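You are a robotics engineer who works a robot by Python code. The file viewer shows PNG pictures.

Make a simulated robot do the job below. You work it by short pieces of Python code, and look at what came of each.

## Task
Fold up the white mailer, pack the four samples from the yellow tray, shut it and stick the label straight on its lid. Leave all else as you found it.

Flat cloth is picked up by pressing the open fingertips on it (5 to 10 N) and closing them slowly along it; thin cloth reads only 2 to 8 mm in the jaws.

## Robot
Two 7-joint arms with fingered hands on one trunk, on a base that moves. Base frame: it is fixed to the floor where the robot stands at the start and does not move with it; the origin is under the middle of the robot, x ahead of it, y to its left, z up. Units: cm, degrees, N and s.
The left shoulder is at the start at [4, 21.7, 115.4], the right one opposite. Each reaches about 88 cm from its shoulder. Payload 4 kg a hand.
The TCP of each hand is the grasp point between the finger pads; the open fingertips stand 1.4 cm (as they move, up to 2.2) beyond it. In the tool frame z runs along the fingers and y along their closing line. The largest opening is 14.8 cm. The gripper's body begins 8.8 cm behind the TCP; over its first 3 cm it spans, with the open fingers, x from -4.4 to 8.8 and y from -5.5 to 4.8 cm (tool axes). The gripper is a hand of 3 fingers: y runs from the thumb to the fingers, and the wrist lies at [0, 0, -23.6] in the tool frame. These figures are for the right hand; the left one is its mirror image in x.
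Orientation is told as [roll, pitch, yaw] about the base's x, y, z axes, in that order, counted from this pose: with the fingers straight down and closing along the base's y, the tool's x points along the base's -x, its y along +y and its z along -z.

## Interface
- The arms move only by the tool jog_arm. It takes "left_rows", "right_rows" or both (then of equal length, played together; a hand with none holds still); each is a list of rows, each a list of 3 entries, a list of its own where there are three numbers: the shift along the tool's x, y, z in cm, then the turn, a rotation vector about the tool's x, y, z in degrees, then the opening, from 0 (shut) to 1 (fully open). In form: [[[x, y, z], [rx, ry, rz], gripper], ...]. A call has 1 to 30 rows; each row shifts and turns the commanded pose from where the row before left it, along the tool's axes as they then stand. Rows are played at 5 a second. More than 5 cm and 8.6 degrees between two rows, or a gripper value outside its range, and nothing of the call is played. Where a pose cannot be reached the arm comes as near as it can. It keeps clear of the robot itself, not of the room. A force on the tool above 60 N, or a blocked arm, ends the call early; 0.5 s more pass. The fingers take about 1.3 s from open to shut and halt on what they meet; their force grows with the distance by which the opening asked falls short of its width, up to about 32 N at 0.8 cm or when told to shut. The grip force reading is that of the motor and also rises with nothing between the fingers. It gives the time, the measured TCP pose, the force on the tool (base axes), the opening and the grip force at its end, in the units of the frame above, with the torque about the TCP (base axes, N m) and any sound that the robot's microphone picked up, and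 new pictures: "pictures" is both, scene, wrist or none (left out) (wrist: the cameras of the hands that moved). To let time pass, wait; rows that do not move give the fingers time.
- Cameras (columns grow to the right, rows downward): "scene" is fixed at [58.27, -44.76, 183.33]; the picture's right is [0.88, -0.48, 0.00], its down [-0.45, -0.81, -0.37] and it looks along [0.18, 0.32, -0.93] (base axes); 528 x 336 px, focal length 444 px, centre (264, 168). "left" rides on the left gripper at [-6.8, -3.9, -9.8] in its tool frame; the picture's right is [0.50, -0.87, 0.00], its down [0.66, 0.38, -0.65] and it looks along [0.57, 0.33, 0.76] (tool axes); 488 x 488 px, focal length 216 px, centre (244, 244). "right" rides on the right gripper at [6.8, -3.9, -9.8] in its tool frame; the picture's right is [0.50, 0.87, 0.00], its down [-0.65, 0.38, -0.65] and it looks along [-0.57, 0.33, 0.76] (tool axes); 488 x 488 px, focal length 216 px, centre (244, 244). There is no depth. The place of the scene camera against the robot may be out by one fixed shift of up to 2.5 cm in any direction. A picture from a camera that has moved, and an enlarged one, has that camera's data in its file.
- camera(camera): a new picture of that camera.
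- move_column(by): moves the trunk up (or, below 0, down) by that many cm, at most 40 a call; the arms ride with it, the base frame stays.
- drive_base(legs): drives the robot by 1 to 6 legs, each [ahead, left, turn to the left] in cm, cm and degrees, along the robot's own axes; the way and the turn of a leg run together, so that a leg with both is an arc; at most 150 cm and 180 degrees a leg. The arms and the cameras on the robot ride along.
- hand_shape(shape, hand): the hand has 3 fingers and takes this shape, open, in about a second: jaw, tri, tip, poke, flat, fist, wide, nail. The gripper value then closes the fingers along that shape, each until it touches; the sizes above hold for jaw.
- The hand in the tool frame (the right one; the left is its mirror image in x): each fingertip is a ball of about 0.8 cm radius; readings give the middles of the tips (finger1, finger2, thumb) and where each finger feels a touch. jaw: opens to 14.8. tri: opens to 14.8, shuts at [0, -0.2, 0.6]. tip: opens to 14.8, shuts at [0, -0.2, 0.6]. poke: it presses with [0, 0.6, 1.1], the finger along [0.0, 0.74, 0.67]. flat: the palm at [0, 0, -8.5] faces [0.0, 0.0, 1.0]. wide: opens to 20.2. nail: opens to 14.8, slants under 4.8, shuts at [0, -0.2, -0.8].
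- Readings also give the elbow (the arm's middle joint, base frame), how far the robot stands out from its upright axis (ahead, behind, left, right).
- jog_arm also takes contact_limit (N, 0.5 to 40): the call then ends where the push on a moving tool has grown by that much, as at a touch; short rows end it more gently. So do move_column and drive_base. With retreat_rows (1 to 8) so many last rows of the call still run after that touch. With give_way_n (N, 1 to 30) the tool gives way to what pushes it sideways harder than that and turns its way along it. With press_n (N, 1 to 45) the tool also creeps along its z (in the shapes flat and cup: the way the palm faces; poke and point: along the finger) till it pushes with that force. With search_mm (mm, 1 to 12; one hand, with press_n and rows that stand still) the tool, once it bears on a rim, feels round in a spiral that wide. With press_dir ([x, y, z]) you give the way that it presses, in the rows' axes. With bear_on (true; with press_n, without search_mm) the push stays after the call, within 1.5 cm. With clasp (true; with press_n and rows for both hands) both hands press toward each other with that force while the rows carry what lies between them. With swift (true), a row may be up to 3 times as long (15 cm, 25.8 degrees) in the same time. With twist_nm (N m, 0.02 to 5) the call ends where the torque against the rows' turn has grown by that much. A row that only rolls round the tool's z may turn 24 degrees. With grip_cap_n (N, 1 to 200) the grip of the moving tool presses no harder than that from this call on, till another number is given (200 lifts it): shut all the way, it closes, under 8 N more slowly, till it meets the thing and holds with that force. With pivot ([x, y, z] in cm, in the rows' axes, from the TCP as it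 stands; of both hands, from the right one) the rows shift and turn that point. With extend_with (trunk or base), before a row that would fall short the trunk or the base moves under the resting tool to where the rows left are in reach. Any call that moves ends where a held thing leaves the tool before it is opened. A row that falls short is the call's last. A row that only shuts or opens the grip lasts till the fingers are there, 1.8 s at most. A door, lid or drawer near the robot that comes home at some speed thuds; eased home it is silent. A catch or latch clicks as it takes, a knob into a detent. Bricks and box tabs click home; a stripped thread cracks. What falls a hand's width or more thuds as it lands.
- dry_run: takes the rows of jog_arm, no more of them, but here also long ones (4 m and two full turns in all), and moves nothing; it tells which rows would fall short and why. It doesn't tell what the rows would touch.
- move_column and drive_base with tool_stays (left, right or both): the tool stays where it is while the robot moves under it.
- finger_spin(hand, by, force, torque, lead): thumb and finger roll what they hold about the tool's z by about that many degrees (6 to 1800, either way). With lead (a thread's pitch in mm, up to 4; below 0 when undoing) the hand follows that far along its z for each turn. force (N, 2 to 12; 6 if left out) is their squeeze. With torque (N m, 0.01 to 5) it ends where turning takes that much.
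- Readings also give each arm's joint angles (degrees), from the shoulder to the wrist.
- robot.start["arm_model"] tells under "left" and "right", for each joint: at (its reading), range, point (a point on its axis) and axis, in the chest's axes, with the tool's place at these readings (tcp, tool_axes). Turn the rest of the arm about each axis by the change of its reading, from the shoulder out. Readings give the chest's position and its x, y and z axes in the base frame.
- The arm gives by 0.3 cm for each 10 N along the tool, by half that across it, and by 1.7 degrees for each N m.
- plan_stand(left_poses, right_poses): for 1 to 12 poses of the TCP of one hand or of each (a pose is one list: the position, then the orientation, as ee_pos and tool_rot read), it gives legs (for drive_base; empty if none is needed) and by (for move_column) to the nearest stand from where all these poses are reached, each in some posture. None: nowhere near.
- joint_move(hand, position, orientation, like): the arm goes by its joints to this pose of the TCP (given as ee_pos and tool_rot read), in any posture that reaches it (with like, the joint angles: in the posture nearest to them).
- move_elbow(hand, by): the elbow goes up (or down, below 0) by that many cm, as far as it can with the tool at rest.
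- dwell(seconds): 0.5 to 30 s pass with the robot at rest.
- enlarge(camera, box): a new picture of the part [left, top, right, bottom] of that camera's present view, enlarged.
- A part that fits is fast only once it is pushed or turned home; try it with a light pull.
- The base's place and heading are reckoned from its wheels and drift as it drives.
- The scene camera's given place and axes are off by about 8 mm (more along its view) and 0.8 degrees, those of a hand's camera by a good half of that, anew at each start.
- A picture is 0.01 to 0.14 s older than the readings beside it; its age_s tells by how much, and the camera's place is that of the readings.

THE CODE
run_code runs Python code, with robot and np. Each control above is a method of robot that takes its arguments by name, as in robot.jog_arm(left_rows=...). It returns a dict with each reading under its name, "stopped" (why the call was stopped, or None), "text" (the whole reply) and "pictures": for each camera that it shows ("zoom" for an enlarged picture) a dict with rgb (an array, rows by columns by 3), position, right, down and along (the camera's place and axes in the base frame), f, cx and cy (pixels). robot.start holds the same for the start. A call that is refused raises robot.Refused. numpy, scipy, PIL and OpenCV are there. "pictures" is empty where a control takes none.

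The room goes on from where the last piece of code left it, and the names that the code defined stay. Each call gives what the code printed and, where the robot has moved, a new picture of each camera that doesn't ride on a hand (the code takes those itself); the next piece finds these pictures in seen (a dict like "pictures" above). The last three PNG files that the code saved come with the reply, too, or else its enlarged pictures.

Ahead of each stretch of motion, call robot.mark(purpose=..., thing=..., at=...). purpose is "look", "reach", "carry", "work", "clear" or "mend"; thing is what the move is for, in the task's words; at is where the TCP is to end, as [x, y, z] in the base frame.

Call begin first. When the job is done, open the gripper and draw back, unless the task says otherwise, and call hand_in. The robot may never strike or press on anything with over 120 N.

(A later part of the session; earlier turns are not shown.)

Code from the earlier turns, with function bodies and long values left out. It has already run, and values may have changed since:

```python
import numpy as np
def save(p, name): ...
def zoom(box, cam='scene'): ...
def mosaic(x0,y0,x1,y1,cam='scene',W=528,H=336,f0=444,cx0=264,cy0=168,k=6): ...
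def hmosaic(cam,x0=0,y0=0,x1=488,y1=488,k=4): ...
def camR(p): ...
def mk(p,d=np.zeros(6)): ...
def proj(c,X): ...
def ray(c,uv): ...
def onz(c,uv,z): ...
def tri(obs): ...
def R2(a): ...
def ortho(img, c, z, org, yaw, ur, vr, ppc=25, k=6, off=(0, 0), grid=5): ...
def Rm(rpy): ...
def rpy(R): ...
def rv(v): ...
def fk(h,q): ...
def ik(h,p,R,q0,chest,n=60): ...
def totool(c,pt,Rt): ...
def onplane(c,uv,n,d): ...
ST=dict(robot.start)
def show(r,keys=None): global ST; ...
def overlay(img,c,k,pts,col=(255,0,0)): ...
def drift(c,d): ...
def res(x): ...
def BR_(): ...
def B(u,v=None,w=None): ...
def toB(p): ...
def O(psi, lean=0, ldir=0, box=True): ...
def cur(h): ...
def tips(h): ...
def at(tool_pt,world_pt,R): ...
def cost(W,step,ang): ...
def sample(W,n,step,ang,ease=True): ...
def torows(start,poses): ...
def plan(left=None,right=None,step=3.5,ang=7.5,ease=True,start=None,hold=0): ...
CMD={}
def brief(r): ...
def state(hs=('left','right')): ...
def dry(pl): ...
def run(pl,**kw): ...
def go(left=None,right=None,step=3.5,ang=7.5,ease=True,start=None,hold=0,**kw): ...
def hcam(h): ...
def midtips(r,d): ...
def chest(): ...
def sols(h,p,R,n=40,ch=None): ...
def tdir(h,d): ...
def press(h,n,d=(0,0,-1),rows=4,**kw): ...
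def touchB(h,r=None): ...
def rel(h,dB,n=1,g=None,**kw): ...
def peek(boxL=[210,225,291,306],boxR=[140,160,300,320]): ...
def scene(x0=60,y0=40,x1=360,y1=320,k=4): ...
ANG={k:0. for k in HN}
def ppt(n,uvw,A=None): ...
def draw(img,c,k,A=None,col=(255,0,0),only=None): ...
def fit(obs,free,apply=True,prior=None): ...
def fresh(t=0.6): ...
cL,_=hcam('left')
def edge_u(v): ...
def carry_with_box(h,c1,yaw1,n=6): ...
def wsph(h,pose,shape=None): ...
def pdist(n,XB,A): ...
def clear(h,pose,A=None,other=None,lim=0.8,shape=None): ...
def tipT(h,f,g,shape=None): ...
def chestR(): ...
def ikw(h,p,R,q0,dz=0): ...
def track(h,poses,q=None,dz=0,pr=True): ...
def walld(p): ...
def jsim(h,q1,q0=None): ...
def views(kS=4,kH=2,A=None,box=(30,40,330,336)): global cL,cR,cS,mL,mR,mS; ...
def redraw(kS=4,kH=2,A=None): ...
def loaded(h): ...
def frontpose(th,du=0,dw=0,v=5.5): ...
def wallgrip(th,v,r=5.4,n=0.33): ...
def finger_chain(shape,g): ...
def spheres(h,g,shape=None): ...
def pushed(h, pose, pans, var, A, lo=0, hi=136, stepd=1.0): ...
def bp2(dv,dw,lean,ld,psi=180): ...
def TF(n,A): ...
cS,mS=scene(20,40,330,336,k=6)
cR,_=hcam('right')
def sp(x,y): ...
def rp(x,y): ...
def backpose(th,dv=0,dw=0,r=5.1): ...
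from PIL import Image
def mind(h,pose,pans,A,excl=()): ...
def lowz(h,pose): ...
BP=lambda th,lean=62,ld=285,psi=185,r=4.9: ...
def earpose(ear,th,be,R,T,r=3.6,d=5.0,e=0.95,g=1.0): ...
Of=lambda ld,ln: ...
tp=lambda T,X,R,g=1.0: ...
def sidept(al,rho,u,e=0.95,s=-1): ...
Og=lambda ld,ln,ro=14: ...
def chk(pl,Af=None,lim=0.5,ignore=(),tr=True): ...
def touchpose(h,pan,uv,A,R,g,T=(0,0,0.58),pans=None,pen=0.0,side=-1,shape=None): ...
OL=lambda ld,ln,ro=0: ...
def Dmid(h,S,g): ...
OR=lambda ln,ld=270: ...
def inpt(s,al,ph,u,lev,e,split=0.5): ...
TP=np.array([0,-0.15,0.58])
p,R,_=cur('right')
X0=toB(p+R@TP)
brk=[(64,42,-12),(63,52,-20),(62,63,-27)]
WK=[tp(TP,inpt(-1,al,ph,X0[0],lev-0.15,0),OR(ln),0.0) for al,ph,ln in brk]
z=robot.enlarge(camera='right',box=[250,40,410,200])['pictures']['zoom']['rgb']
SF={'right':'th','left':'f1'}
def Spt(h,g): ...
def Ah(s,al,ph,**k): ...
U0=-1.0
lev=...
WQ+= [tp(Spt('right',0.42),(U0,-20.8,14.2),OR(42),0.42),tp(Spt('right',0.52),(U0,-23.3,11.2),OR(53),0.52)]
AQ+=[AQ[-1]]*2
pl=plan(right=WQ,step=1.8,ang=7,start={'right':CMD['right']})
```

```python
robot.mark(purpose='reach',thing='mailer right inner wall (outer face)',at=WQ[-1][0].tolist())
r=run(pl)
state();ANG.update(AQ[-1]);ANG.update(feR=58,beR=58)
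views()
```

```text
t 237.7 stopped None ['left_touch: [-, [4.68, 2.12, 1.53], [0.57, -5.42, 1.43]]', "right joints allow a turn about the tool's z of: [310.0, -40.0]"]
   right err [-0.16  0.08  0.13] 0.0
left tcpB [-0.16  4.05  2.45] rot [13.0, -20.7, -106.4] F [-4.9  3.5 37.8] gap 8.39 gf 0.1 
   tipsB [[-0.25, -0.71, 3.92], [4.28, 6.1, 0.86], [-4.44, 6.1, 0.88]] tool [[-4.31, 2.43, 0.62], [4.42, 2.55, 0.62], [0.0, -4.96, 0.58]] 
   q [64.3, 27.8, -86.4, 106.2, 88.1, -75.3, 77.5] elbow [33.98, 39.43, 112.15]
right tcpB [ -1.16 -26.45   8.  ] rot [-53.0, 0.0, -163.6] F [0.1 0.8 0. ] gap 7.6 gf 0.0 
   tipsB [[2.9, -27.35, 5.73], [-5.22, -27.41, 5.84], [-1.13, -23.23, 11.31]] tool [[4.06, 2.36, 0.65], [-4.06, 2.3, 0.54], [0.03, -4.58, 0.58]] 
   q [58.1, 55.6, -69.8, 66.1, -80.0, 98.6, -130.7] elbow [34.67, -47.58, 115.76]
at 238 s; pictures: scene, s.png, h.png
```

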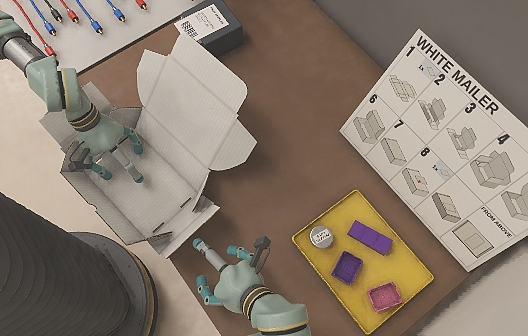

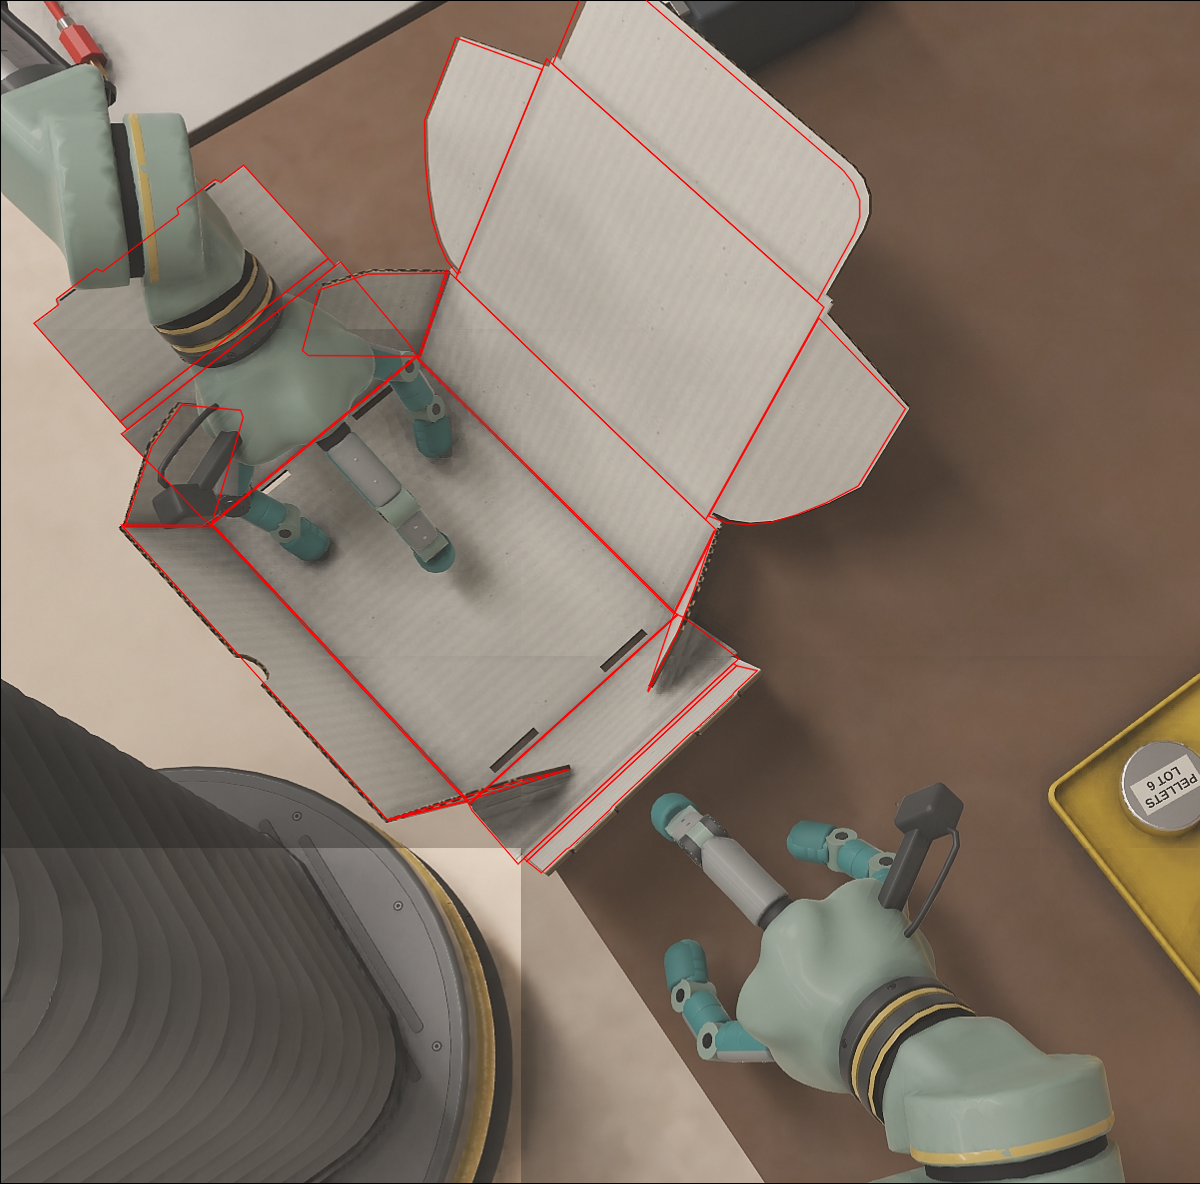

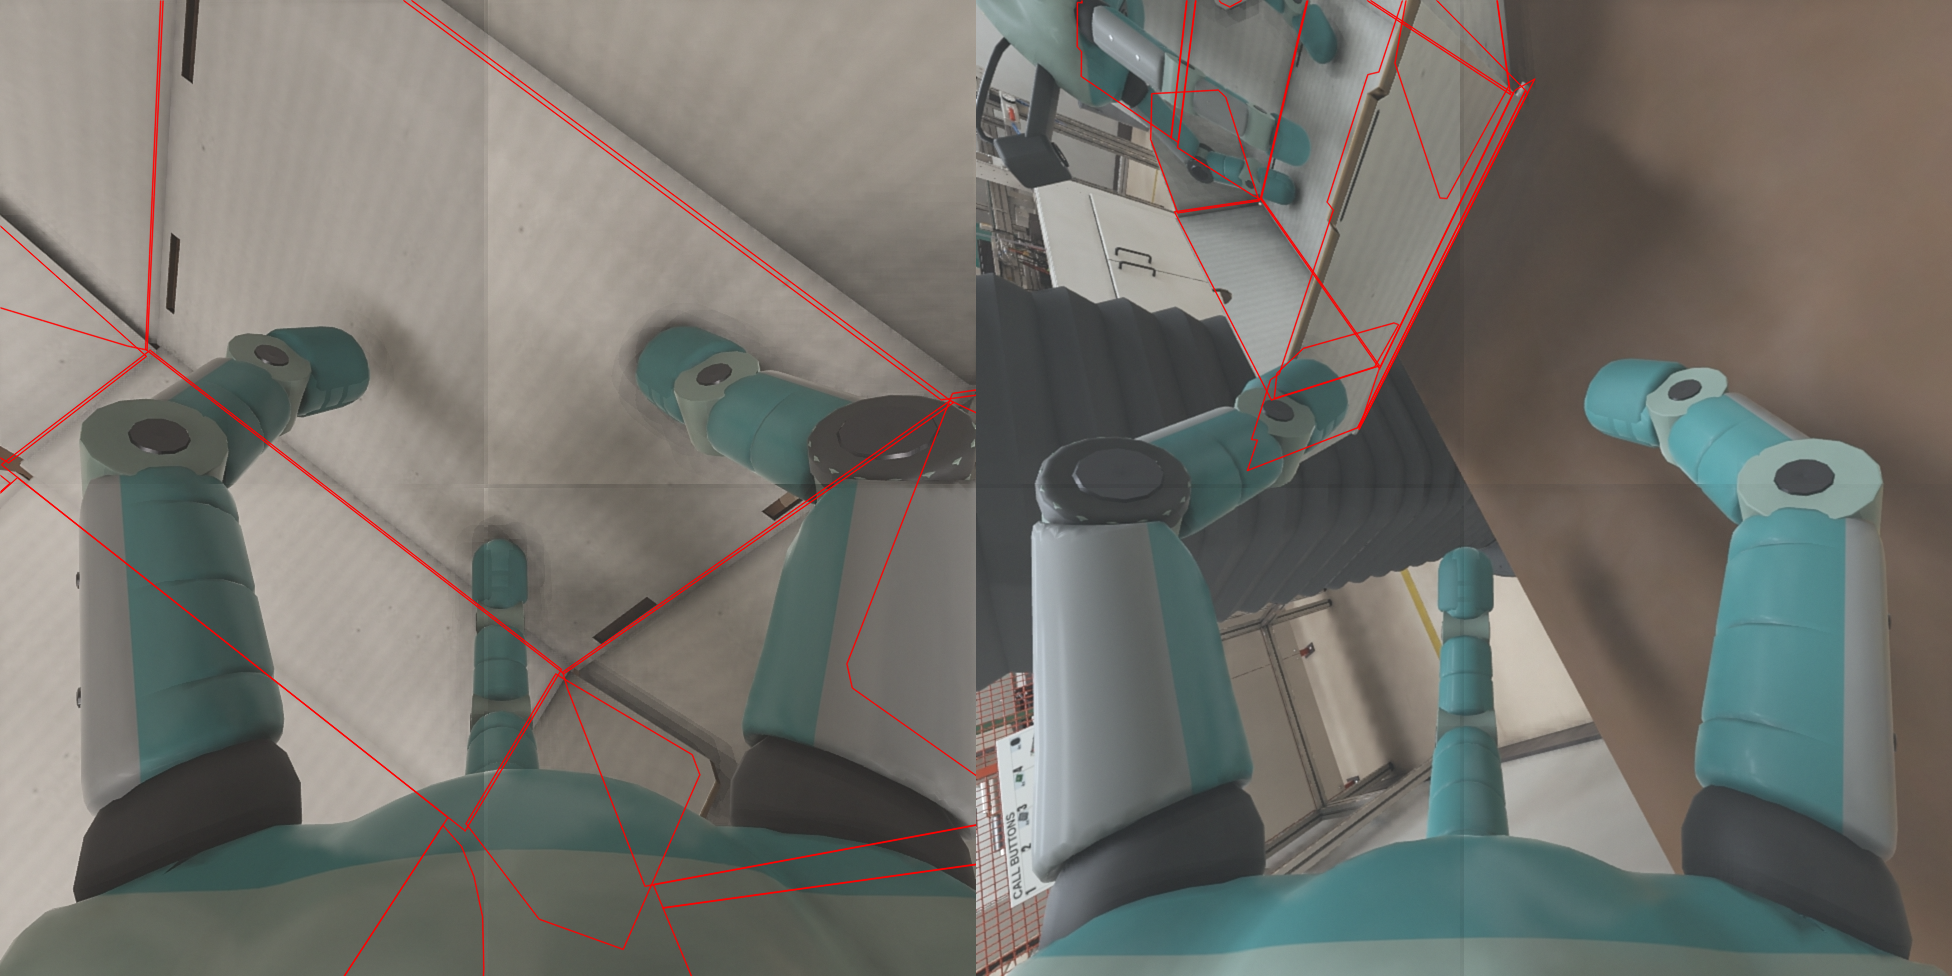

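```python
def Oh(h,ln): return OR(ln) if h=='right' else OL(90,ln)
def straddle(h,al,ph,lev,rD,u,eS=0.95,eD=0.97,split=0.5,pr=False):
    s=-1 if h=='right' else 1
    S=inpt(s,al,ph,u,lev,eS,split);D=np.array(sidept(al,rD,u,eD,s));d=S-D
    dist=np.hypot(d[1],d[2]);ln=np.degrees(np.arctan2(d[2],-s*d[1]));g=(dist/1.5-0.74)/7.55;R=Oh(h,ln)
    T=np.array(Spt(h,g));T[:2]*=dist/1.5/np.linalg.norm(T[:2])
    if pr:print('S',S.round(1),'D',D.round(1),'lean %.0f g %.2f'%(ln,g),end=' ')
    return (at(T,B(S),R),R,float(max(g,0)))
WP=[];AP=[]
for al,ph,e,ln,g in [(37,29,1.5,54,0.52),(50,36,0.95,55,0.53),(65,44,0.95,55,0.56),(78,51,0.95,54,0.6)]:
    WP.append(tp(Spt('right',g),inpt(-1,al,ph,U0,5.3,e),OR(ln),g));AP.append(Ah(-1,al,ph,feR=max(58,al+5),beR=max(58,al+8)))
for al,ph,rD,eD,tb,tf in [(85,57,4.4,1.2,58,66),(86,70,4.3,1.05,64,72),(87,85,4.2,1.0,78,80),(87,100,4.1,1.0,84,84)]:
    WP.append(straddle('right',al,ph,5.2,rD,U0,eD=eD,pr=True));AP.append(Ah(-1,al,ph,feR=95,beR=97,back=tb,front=tf));print()
for P,A in zip(WP,AP):print(toB(P[0]).round(1),A['outR'],A['topR']*2,clear('right',P,A,cur('left'),lim=1.0))
track('right',WP);
```

```text
S [-1.  -9.  11.2] D [ -1.  -13.3   4.2] lean 59 g 0.62 
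S [-1.  -8.1 10.3] D [ -1.  -13.    4.1] lean 51 g 0.60 
S [-1.  -7.3  9.1] D [ -1.  -12.9   4. ] lean 42 g 0.57 
S [-1.  -6.9  7.8] D [ -1.  -12.9   3.9] lean 33 g 0.53 
[ -1.  -24.3   5. ] 37 29.0 th2~inR 0.5o
[ -1.  -21.    7.1] 50 36.0 th2~inR -0.0o
[ -1.  -17.4   8.1] 65 44.0 th2~inR -0.0o
[ -1.  -14.4   7.9] 78 51.0 th2~inR -0.0o
[ -1.  -12.4   6.8] 85 57.0 f22~outR 0.2o, th2~inR -0.1o
[ -1.  -11.8   6.5] 86 70.0 f22~feR 0.8o, f22~outR 0.0o, th2~inR -0.1o
[ -1.  -11.4   6.2] 87 85.0 f22~feR 0.7o, f12~outR -0.0o, th2~inR -0.1o
[ -1.  -11.2   5.7] 87 100.0 f22~feR 0.6o, f12~beR 1.0o, f22~outR -0.0o, th2~inR -0.1o
[  55   53  -70   65  -79   95 -131] err 0.0 elbow [ 35 -46 114] wall 17
[  54   53  -68   73  -78   90 -122] err 0.0 elbow [ 34 -47 114] wall 16
[  54   53  -67   81  -78   85 -114] err 0.0 elbow [ 35 -47 114] wall 16
[  53   52  -67   85  -80   80 -107] err 0.0 elbow [ 35 -46 113] wall 17
[  50   49  -65   83  -76   79 -110] err 0.0 elbow [ 35 -45 111] wall 18
[  54   50  -69   89  -83   76 -100] err 0.0 elbow [ 35 -45 112] wall 18
[ 59  50 -73  94 -93  75 -88] err 0.0 elbow [ 37 -45 114] wall 18
[  63   48  -78   98 -102   76  -79] err 0.0 elbow [ 38 -44 115] wall 19
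at 238 s; pictures: none, as the robot has not moved
```

```python
WP[0]=tp(Spt('right',0.52),inpt(-1,37,29,U0,5.7,1.3),OR(54),0.52)
robot.mark(purpose='work',thing='mailer right inner wall',at=WP[5][0].tolist())
r=go(right=WP[:6],step=1.2,ang=4,contact_limit=10)
fresh(0.5);state();ANG.update(AP[5])
views()
```

```text
rows 17 | every row is in reach
t 245.4 stopped None ['left_touch: [-, [4.72, 2.12, 1.52], [0.5, -5.4, 1.36]]', 'right_touch: [-, -, [-0.09, -5.58, 1.3]]', "right joints allow a turn about the tool's z of: [270.0, -70.0]"]
   right err [ 0.07 -0.17  0.06] 0.2
t 245.9 stopped None ['left_mean force: [-5.49, 1.97, 37.86]', 'left_touch: [-, [4.75, 2.25, 1.42], [0.59, -5.38, 1.39]]', 'right_mean force: [1.2, -1.25, 1.91]', 'right_touch: [-, -, [0.02, -5.63, 1.29]]']
left tcpB [-0.17  4.05  2.41] rot [12.8, -20.8, -106.4] F [-5.8  3.  38.1] gap 8.38 gf 0.1 
   tipsB [[-0.26, -0.72, 3.88], [4.22, 6.14, 0.92], [-4.45, 6.1, 0.86]] tool [[-4.31, 2.43, 0.62], [4.4, 2.51, 0.5], [0.0, -4.96, 0.58]] 
   q [64.3, 27.8, -86.3, 106.0, 88.5, -75.3, 77.2] elbow [33.98, 39.43, 112.15]
right tcpB [ -0.94 -12.     6.61] rot [-51.3, 0.1, -163.6] F [ 0.6 -1.5  1.7] gap 8.99 gf 0.1 
   tipsB [[3.66, -13.16, 4.23], [-5.51, -13.27, 4.04], [-0.97, -8.11, 10.49]] tool [[4.6, 2.59, 0.59], [-4.57, 2.8, 0.61], [-0.02, -5.46, 0.61]] 
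   q [53.1, 50.2, -67.6, 89.1, -83.6, 76.1, -100.1] elbow [35.18, -44.87, 112.21]
at 246 s; pictures: scene, s.png, h.png
```

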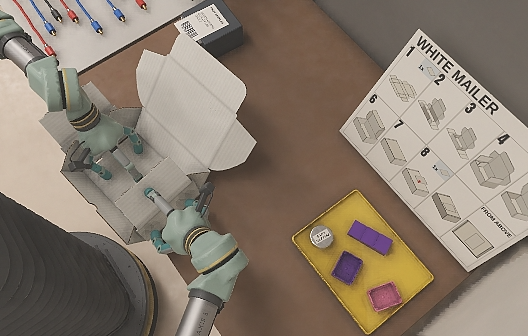

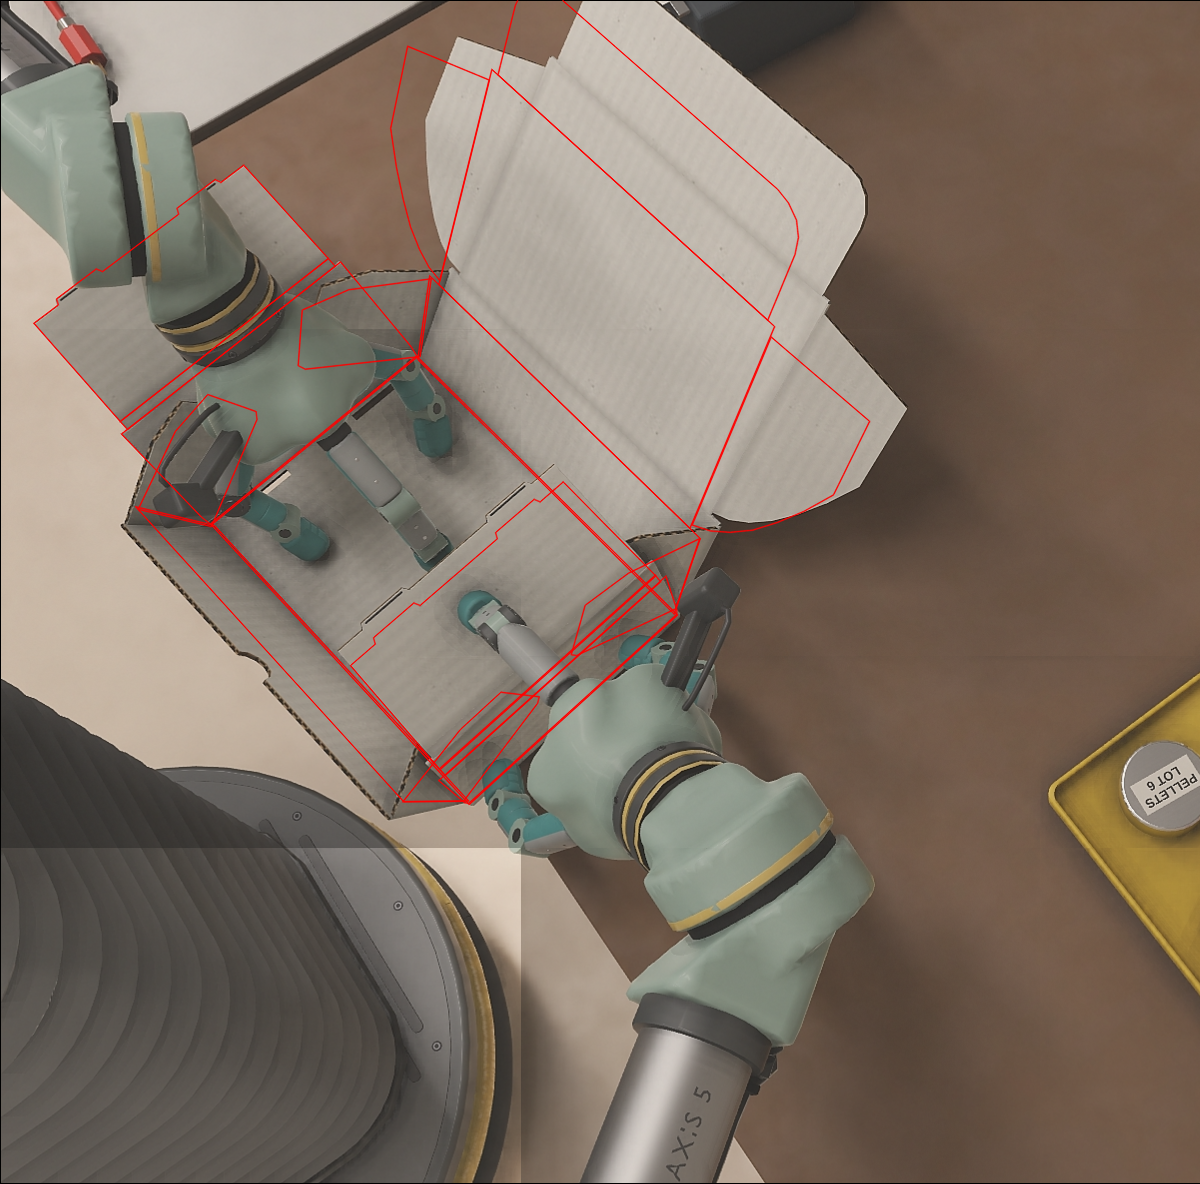

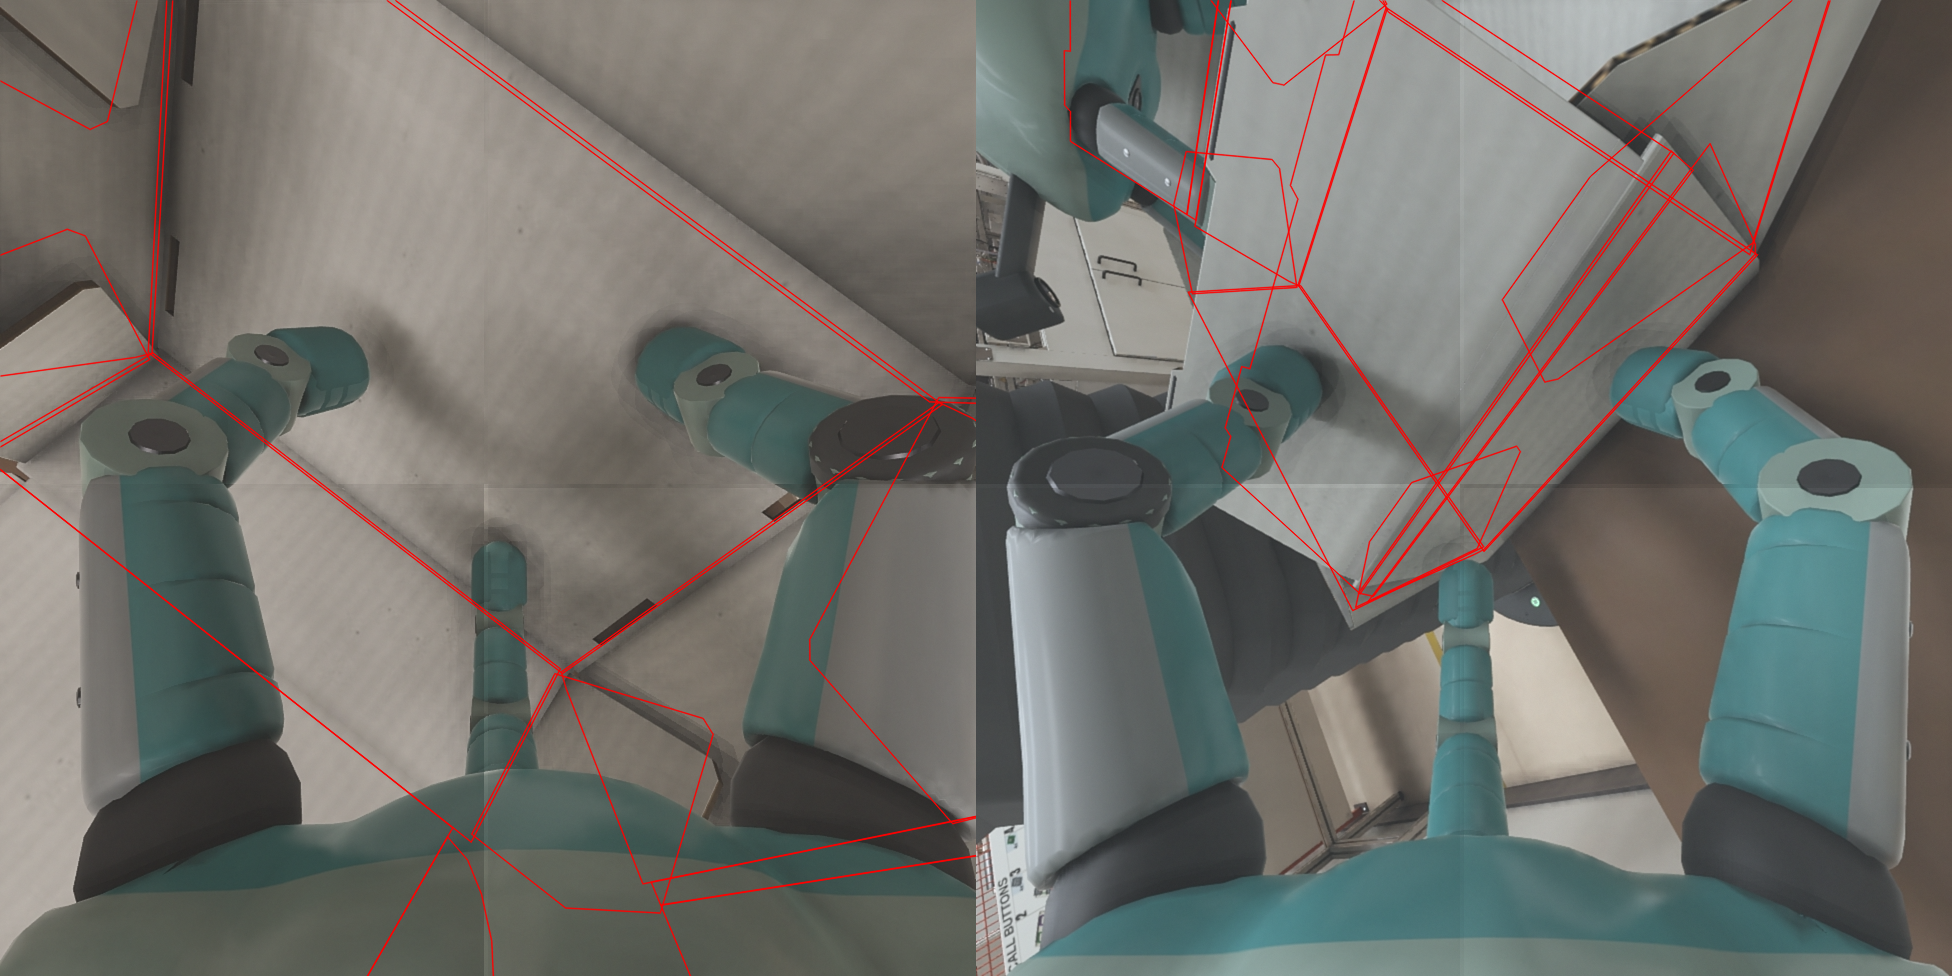

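```python
fit([('inR',(7.03,-26.33),cS,(553,465),4),('inR',(-7.03,-26.33),cS,(340,652),4),('outR',(7.75,-18.87),cR,(1660-976,135),2),('outR',(-7.75,-18.87),cS,(427,763),4),('back',(14.64,-11.5),cS,(719,526),4),('lid',(29.57,-10.67),cS,(829,301),4),('front',(-14.64,-11.5),cS,(389,819),4),('beR',(14.16,-16.14),cS,(640,537),4),('beR',(7.95,-18.2),cL,(138,104),2),('feR',(-7.95,-18.2),cL,(99,289),2)],['outR','topR','inR','back','front','beR','feR'],prior={'topR':(31,6),'inR':(31,6)})
for e,su in(('beR',1),('feR',-1)):
    X=np.array([ppt(e,(su*14.16,-16.14,-0.1)),ppt(e,(su*12.88,-18.62,-0.1))]);print(e,X.round(2),pdist('inR',X,ANG)[0].round(2))
redraw()
z=robot.enlarge(camera='left',box=[0,0,170,200])['pictures']['zoom']['rgb']
Image.fromarray(z).resize((850,1000),Image.LANCZOS).save('a.png')
```

```text
{'outR': np.float64(94.49), 'topR': np.float64(26.23), 'inR': np.float64(26.51), 'back': np.float64(62.03), 'front': np.float64(69.61), 'beR': np.float64(94.86), 'feR': np.float64(112.48)} res cm [0.15 0.13 0.44 0.19 1.02 2.4  0.92 1.89 6.84 6.72]
beR [[  6.62 -11.11   7.82]
 [  3.84 -10.9    7.85]] [0.28 0.18]
feR [[-5.9  -9.73  7.5 ]
 [-3.31 -8.78  7.09]] [0.55 1.4 ]
at 246 s; pictures: s.png, h.png, a.png
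```

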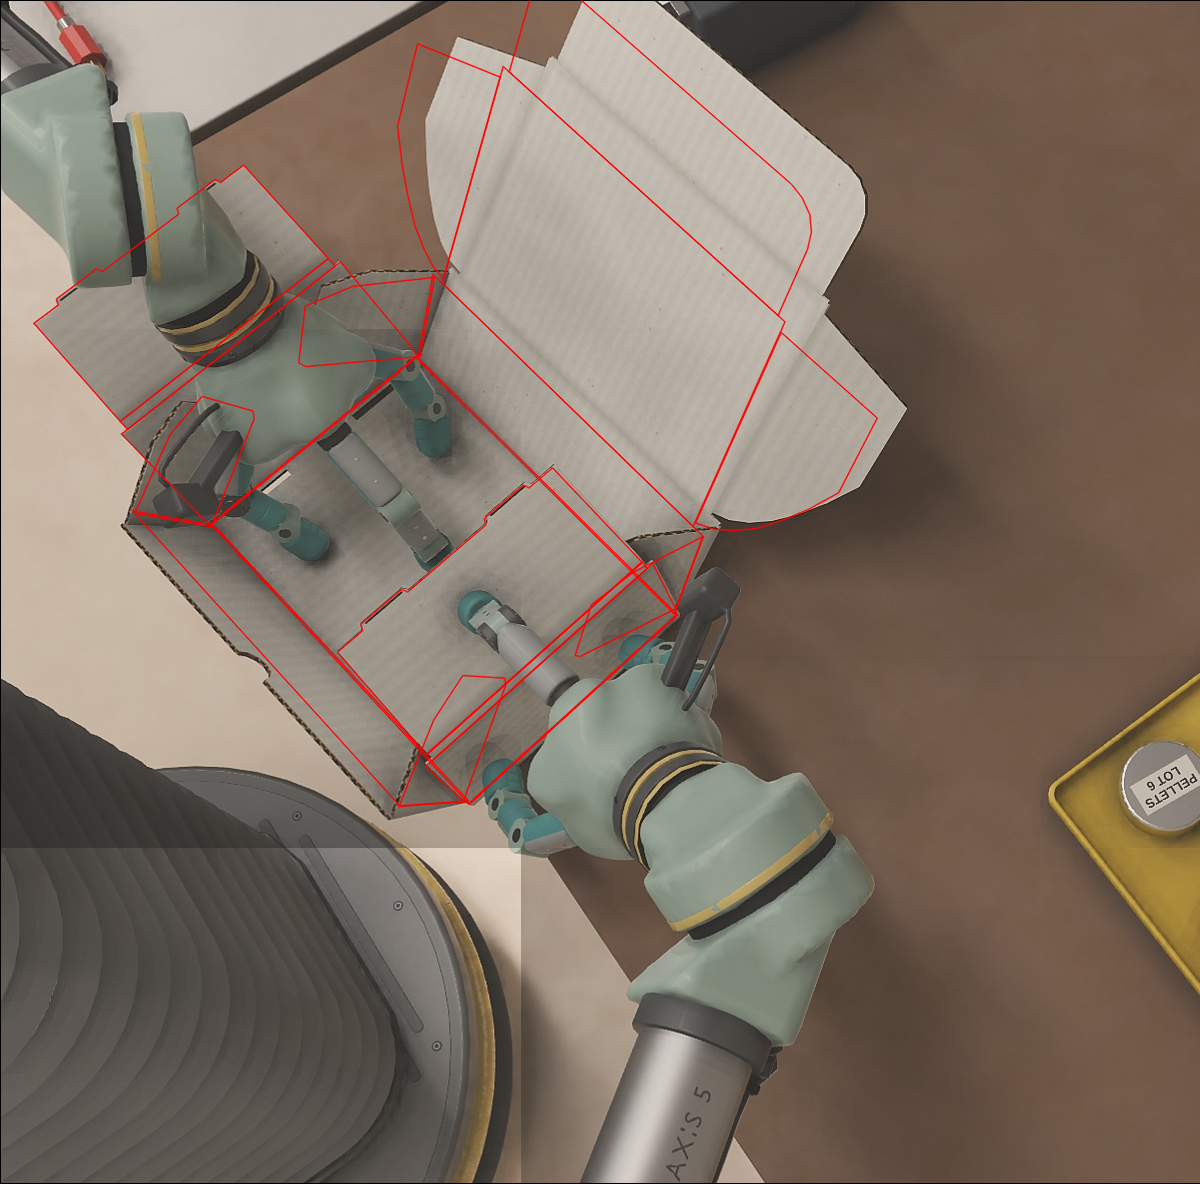

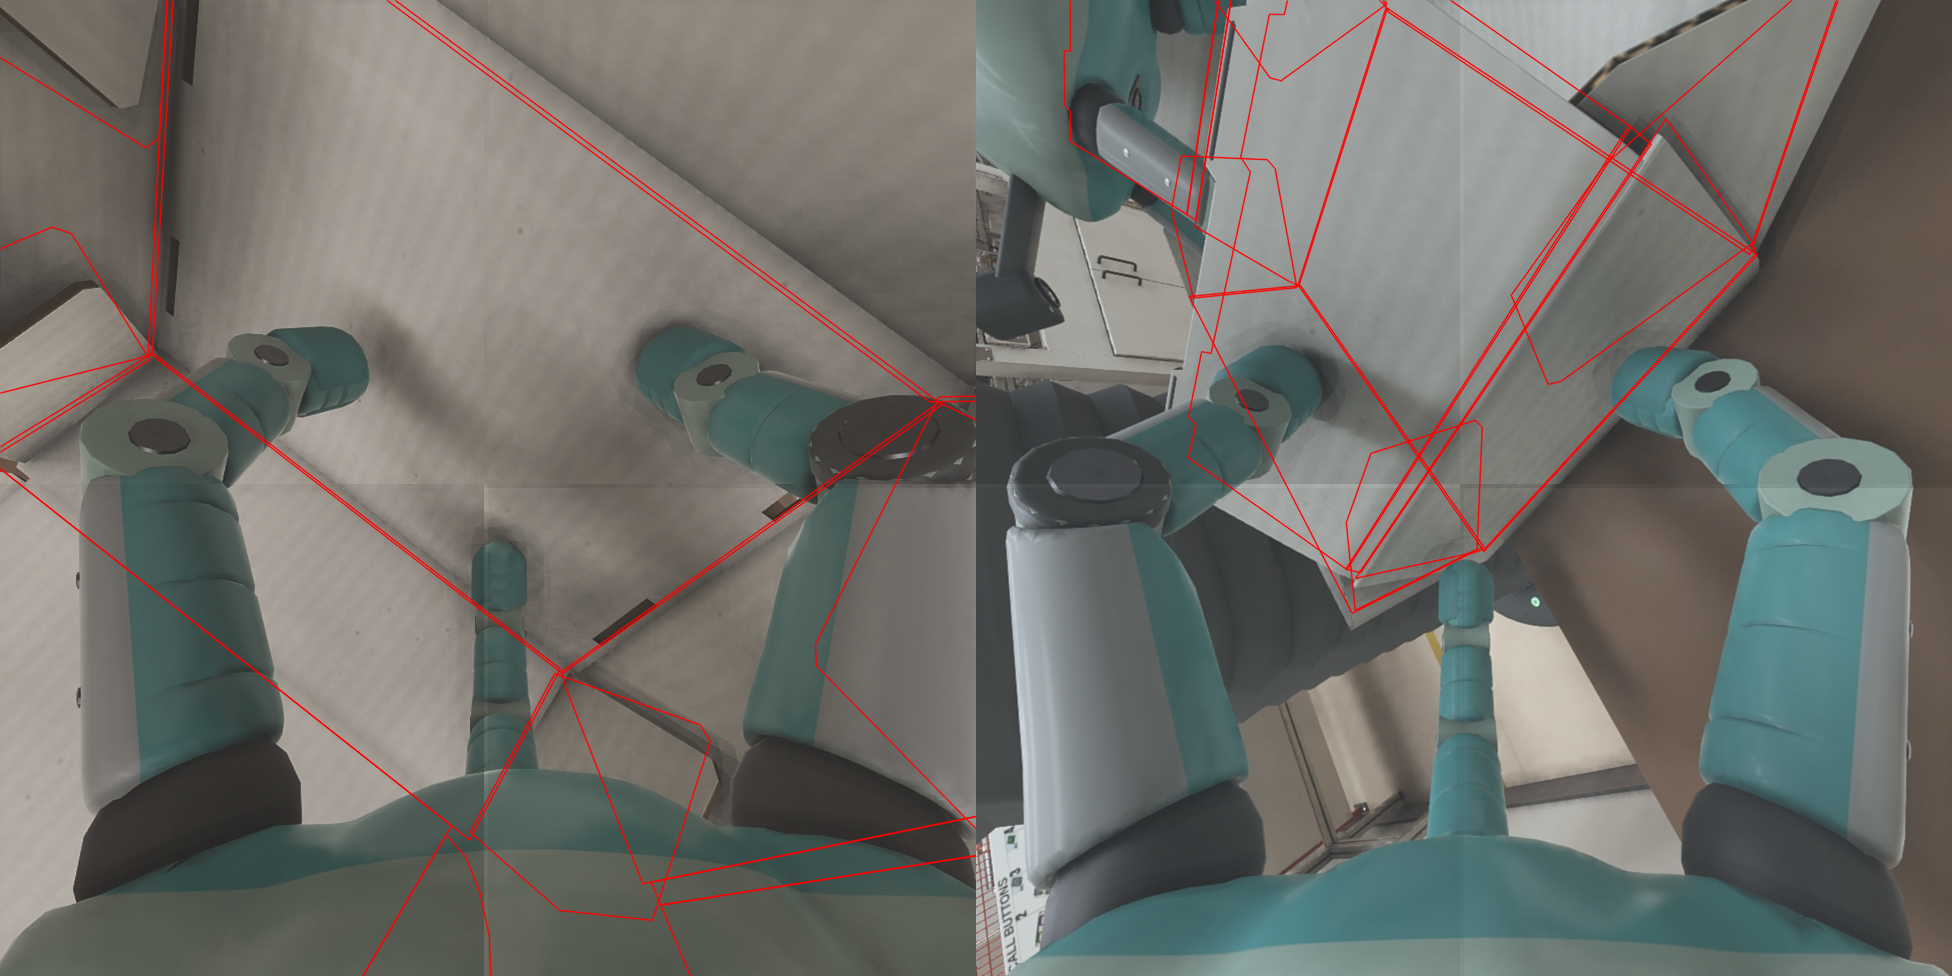

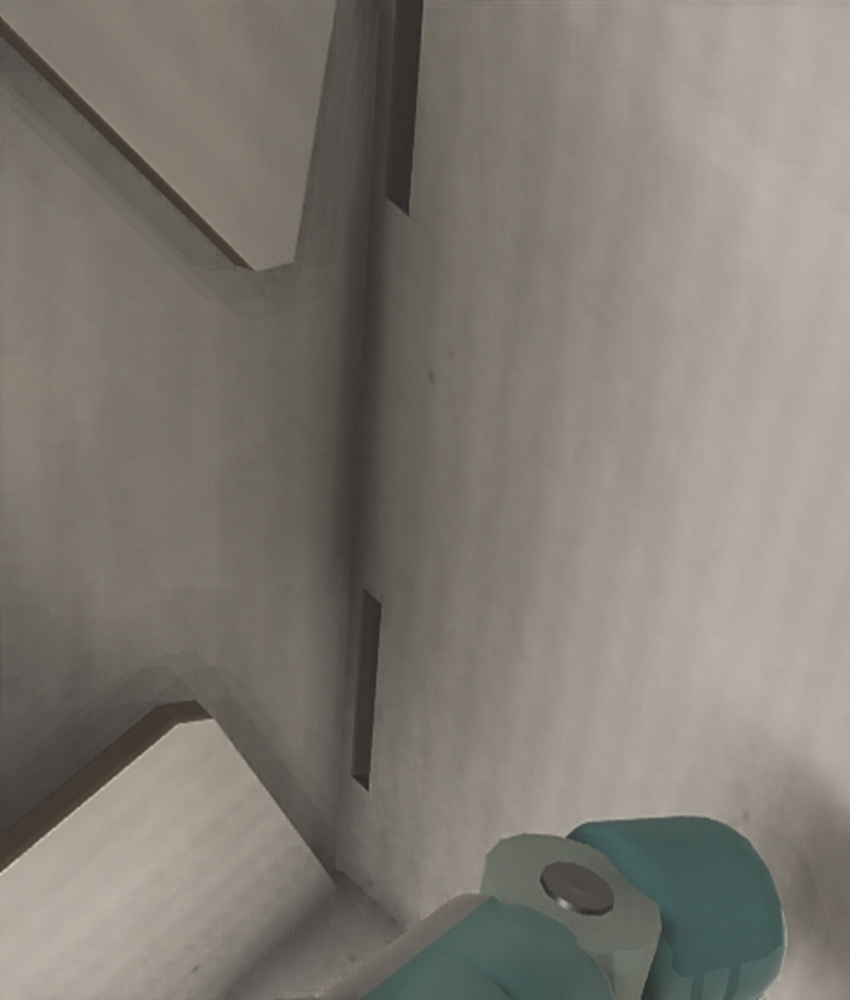

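```python
ANG.update(back=53,front=61,beR=100,feR=100)
fit([('inR',(7.03,-26.33),cS,(553,465),4),('inR',(-7.03,-26.33),cS,(340,652),4),('outR',(-7.75,-18.87),cS,(427,763),4),('back',(14.64,-11.5),cS,(719,526),4),('lid',(29.57,-10.67),cS,(829,301),4),('front',(-14.64,-11.5),cS,(389,819),4),('beR',(14.16,-16.14),cS,(640,537),4),('feR',(-7.95,-18.2),cL,(119,108),2),('beR',(7.95,-18.2),cL,(85,286),2)],['outR','topR','inR','back','front','beR','feR'],prior={'topR':(28,6),'inR':(28,6)})
for e,su in(('beR',1),('feR',-1)):
    X=np.array([ppt(e,(su*14.16,-16.14,-0.1)),ppt(e,(su*12.88,-18.62,-0.1))]);print(e,X.round(2),pdist('inR',X,ANG)[0].round(2))
redraw()
```

```text
{'outR': np.float64(95.05), 'topR': np.float64(24.6), 'inR': np.float64(24.8), 'back': np.float64(52.67), 'front': np.float64(61.22), 'beR': np.float64(107.85), 'feR': np.float64(109.81)} res cm [0.12 0.14 0.17 0.16 0.23 0.11 0.25 0.13 0.16]
beR [[  8.09 -10.08   7.75]
 [  5.43  -9.32   8.17]] [0.72 0.24]
feR [[-6.96 -9.93  7.71]
 [-4.3  -9.09  7.71]] [0.26 0.75]
at 246 s; pictures: s.png, h.png
```

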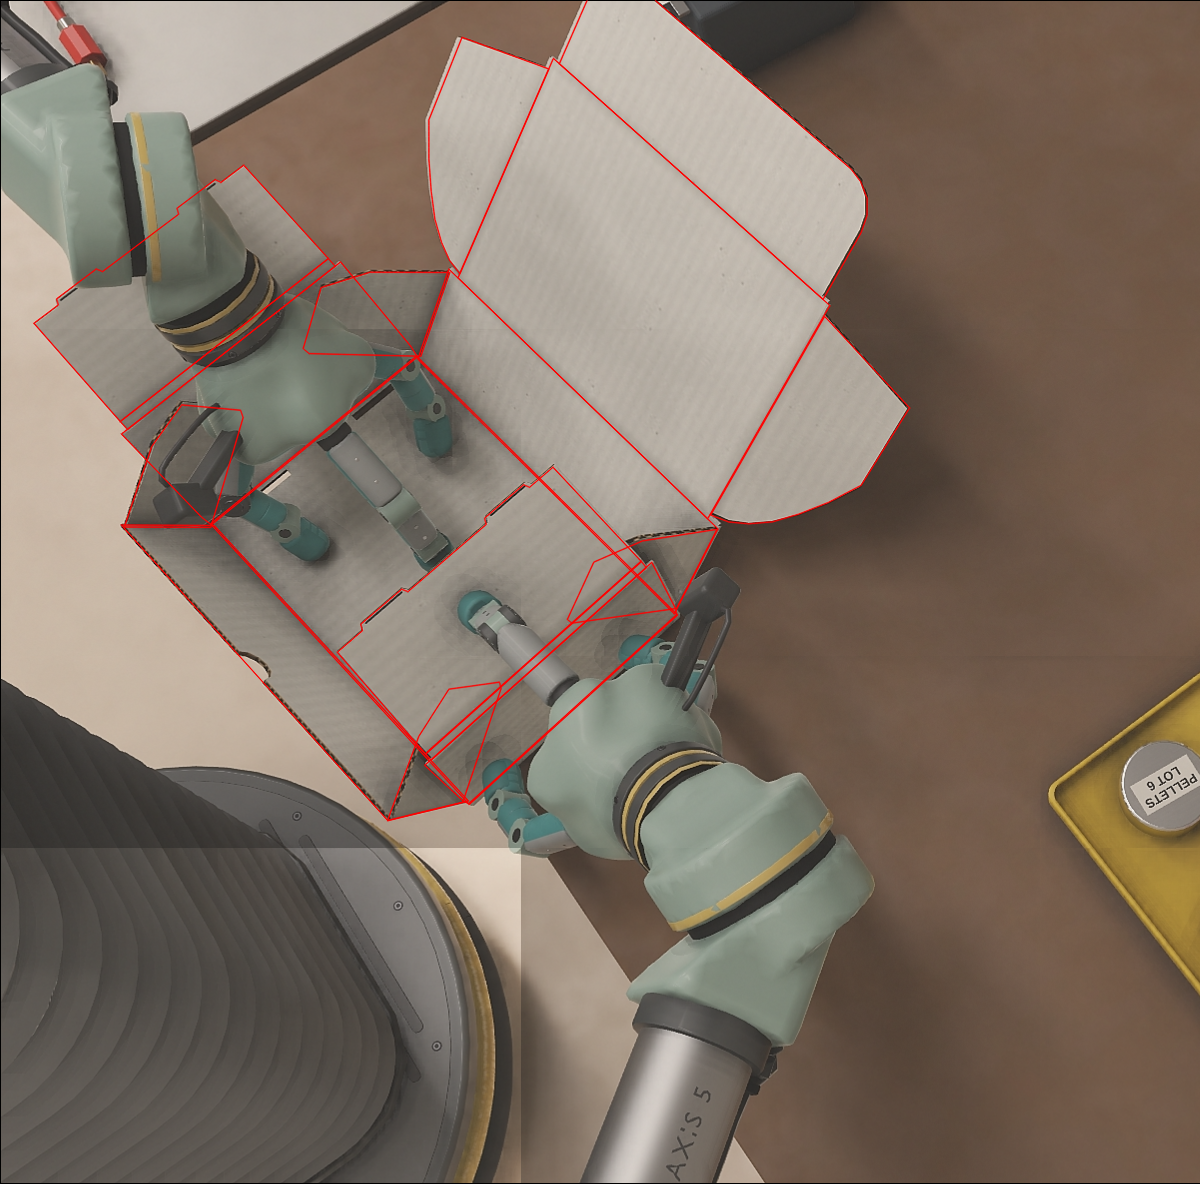

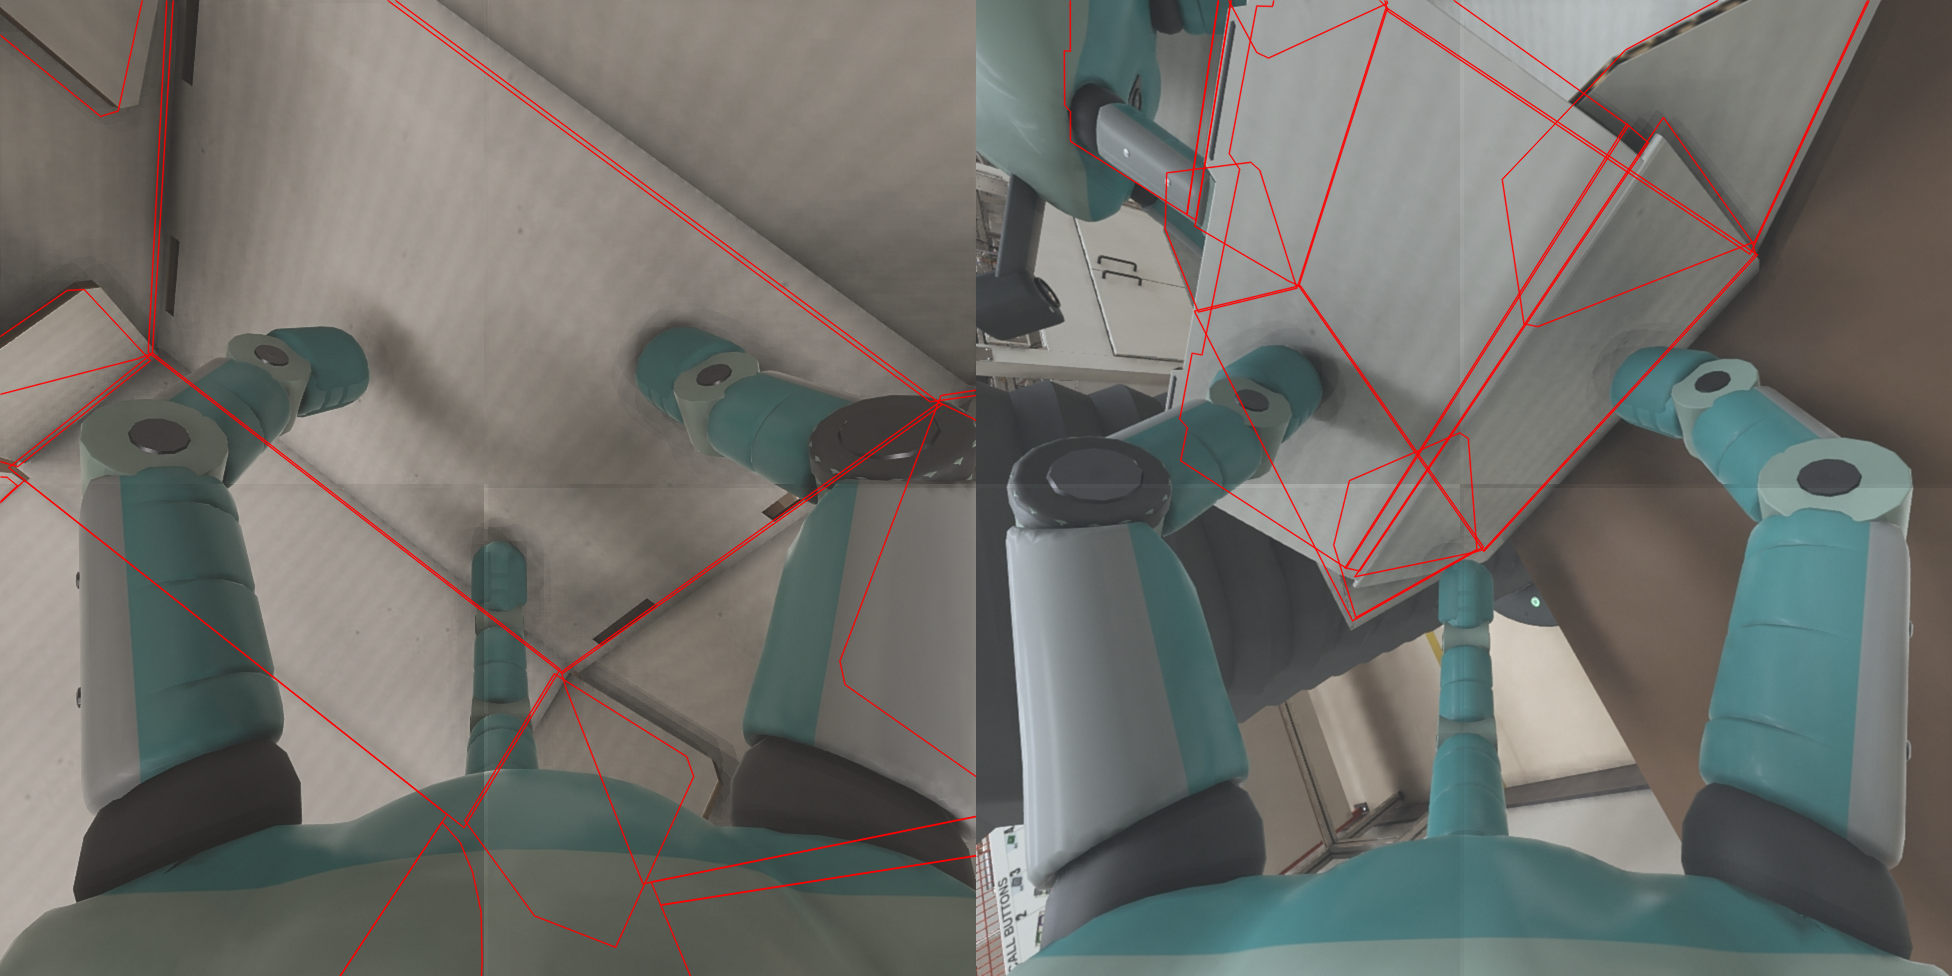

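```python
p,R,_=cur('right');Sx=toB(p+R@np.array(ST['right_fingertips'][2]));Rp,t=TF('inR',ANG);print('S in panel',((Sx-t)@Rp).round(2))
WP=[];AP=[]
for al,ph,rD,eD,tb,tf in [(89,64,4.2,1.25,58,64),(86,78,4.2,1.05,68,72),(85,92,4.1,0.97,80,80)]:
    WP.append(straddle('right',al,ph,4.4,rD,U0,eD=eD,pr=True));AP.append(Ah(-1,al,ph,feR=100,beR=100,back=tb,front=tf));print(clear('right',WP[-1],AP[-1],cur('left'),lim=0.6))
robot.mark(purpose='work',thing='mailer right inner wall',at=WP[-1][0].tolist())
r=go(right=WP,step=0.5,ang=3,contact_limit=12)
fresh(0.6);state();ANG.update(AP[-1])
views()
```

```text
S in panel [ -0.97 -23.34  -0.94]
S [-1.  -8.6 10.1] D [ -1.  -13.    4.1] lean 54 g 0.57 f12~outR 0.2o, th2~inR -0.1o
S [-1.  -8.5  9.5] D [ -1. -13.   4.] lean 50 g 0.53 f22~outR 0.0o, th2~inR -0.1o
S [-1.  -8.2  8.6] D [ -1.  -13.    3.9] lean 44 g 0.50 f12~outR -0.1o, th2~inR -0.1o
rows 6 | every row is in reach
t 247.8 stopped None ['left_touch: [-, [4.67, 2.24, 1.48], [0.48, -5.24, 1.33]]', 'right_touch: [-, -, [-0.02, -4.89, 1.44]]', "right joints allow a turn about the tool's z of: [260.0, -80.0]"]
   right err [0.03 0.04 0.14] 0.2
t 248.4 stopped None ['left_mean force: [-5.3, 1.84, 38.39]', 'left_touch: [-, [4.78, 2.06, 1.45], [0.51, -5.38, 1.43]]', 'right_mean force: [0.93, -1.36, 3.52]', 'right_touch: [-, -, [-0.01, -4.97, 1.36]]']
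left tcpB [-0.04  3.88  2.4 ] rot [13.1, -20.6, -106.3] F [-4.9  3.2 38.4] gap 8.41 gf 0.0 
   tipsB [[-0.11, -0.88, 3.87], [4.32, 5.96, 0.83], [-4.31, 5.88, 0.74]] tool [[-4.31, 2.43, 0.62], [4.39, 2.47, 0.61], [0.0, -4.96, 0.67]] 
   q [64.3, 27.8, -86.3, 106.1, 88.1, -75.3, 77.5] elbow [33.95, 39.68, 112.56]
right tcpB [ -0.97 -11.73   6.06] rot [-44.4, -0.1, -163.6] F [ 1.  -1.2  3.6] gap 7.48 gf 0.1 
   tipsB [[2.96, -12.94, 4.08], [-4.93, -12.92, 4.13], [-0.95, -8.11, 8.88]] tool [[3.93, 2.25, 0.56], [-3.96, 2.21, 0.56], [0.01, -4.56, 0.52]] 
   q [56.2, 49.8, -70.9, 92.7, -90.9, 75.2, -92.0] elbow [36.21, -44.36, 113.46]
at 248 s; pictures: scene, s.png, h.png
```

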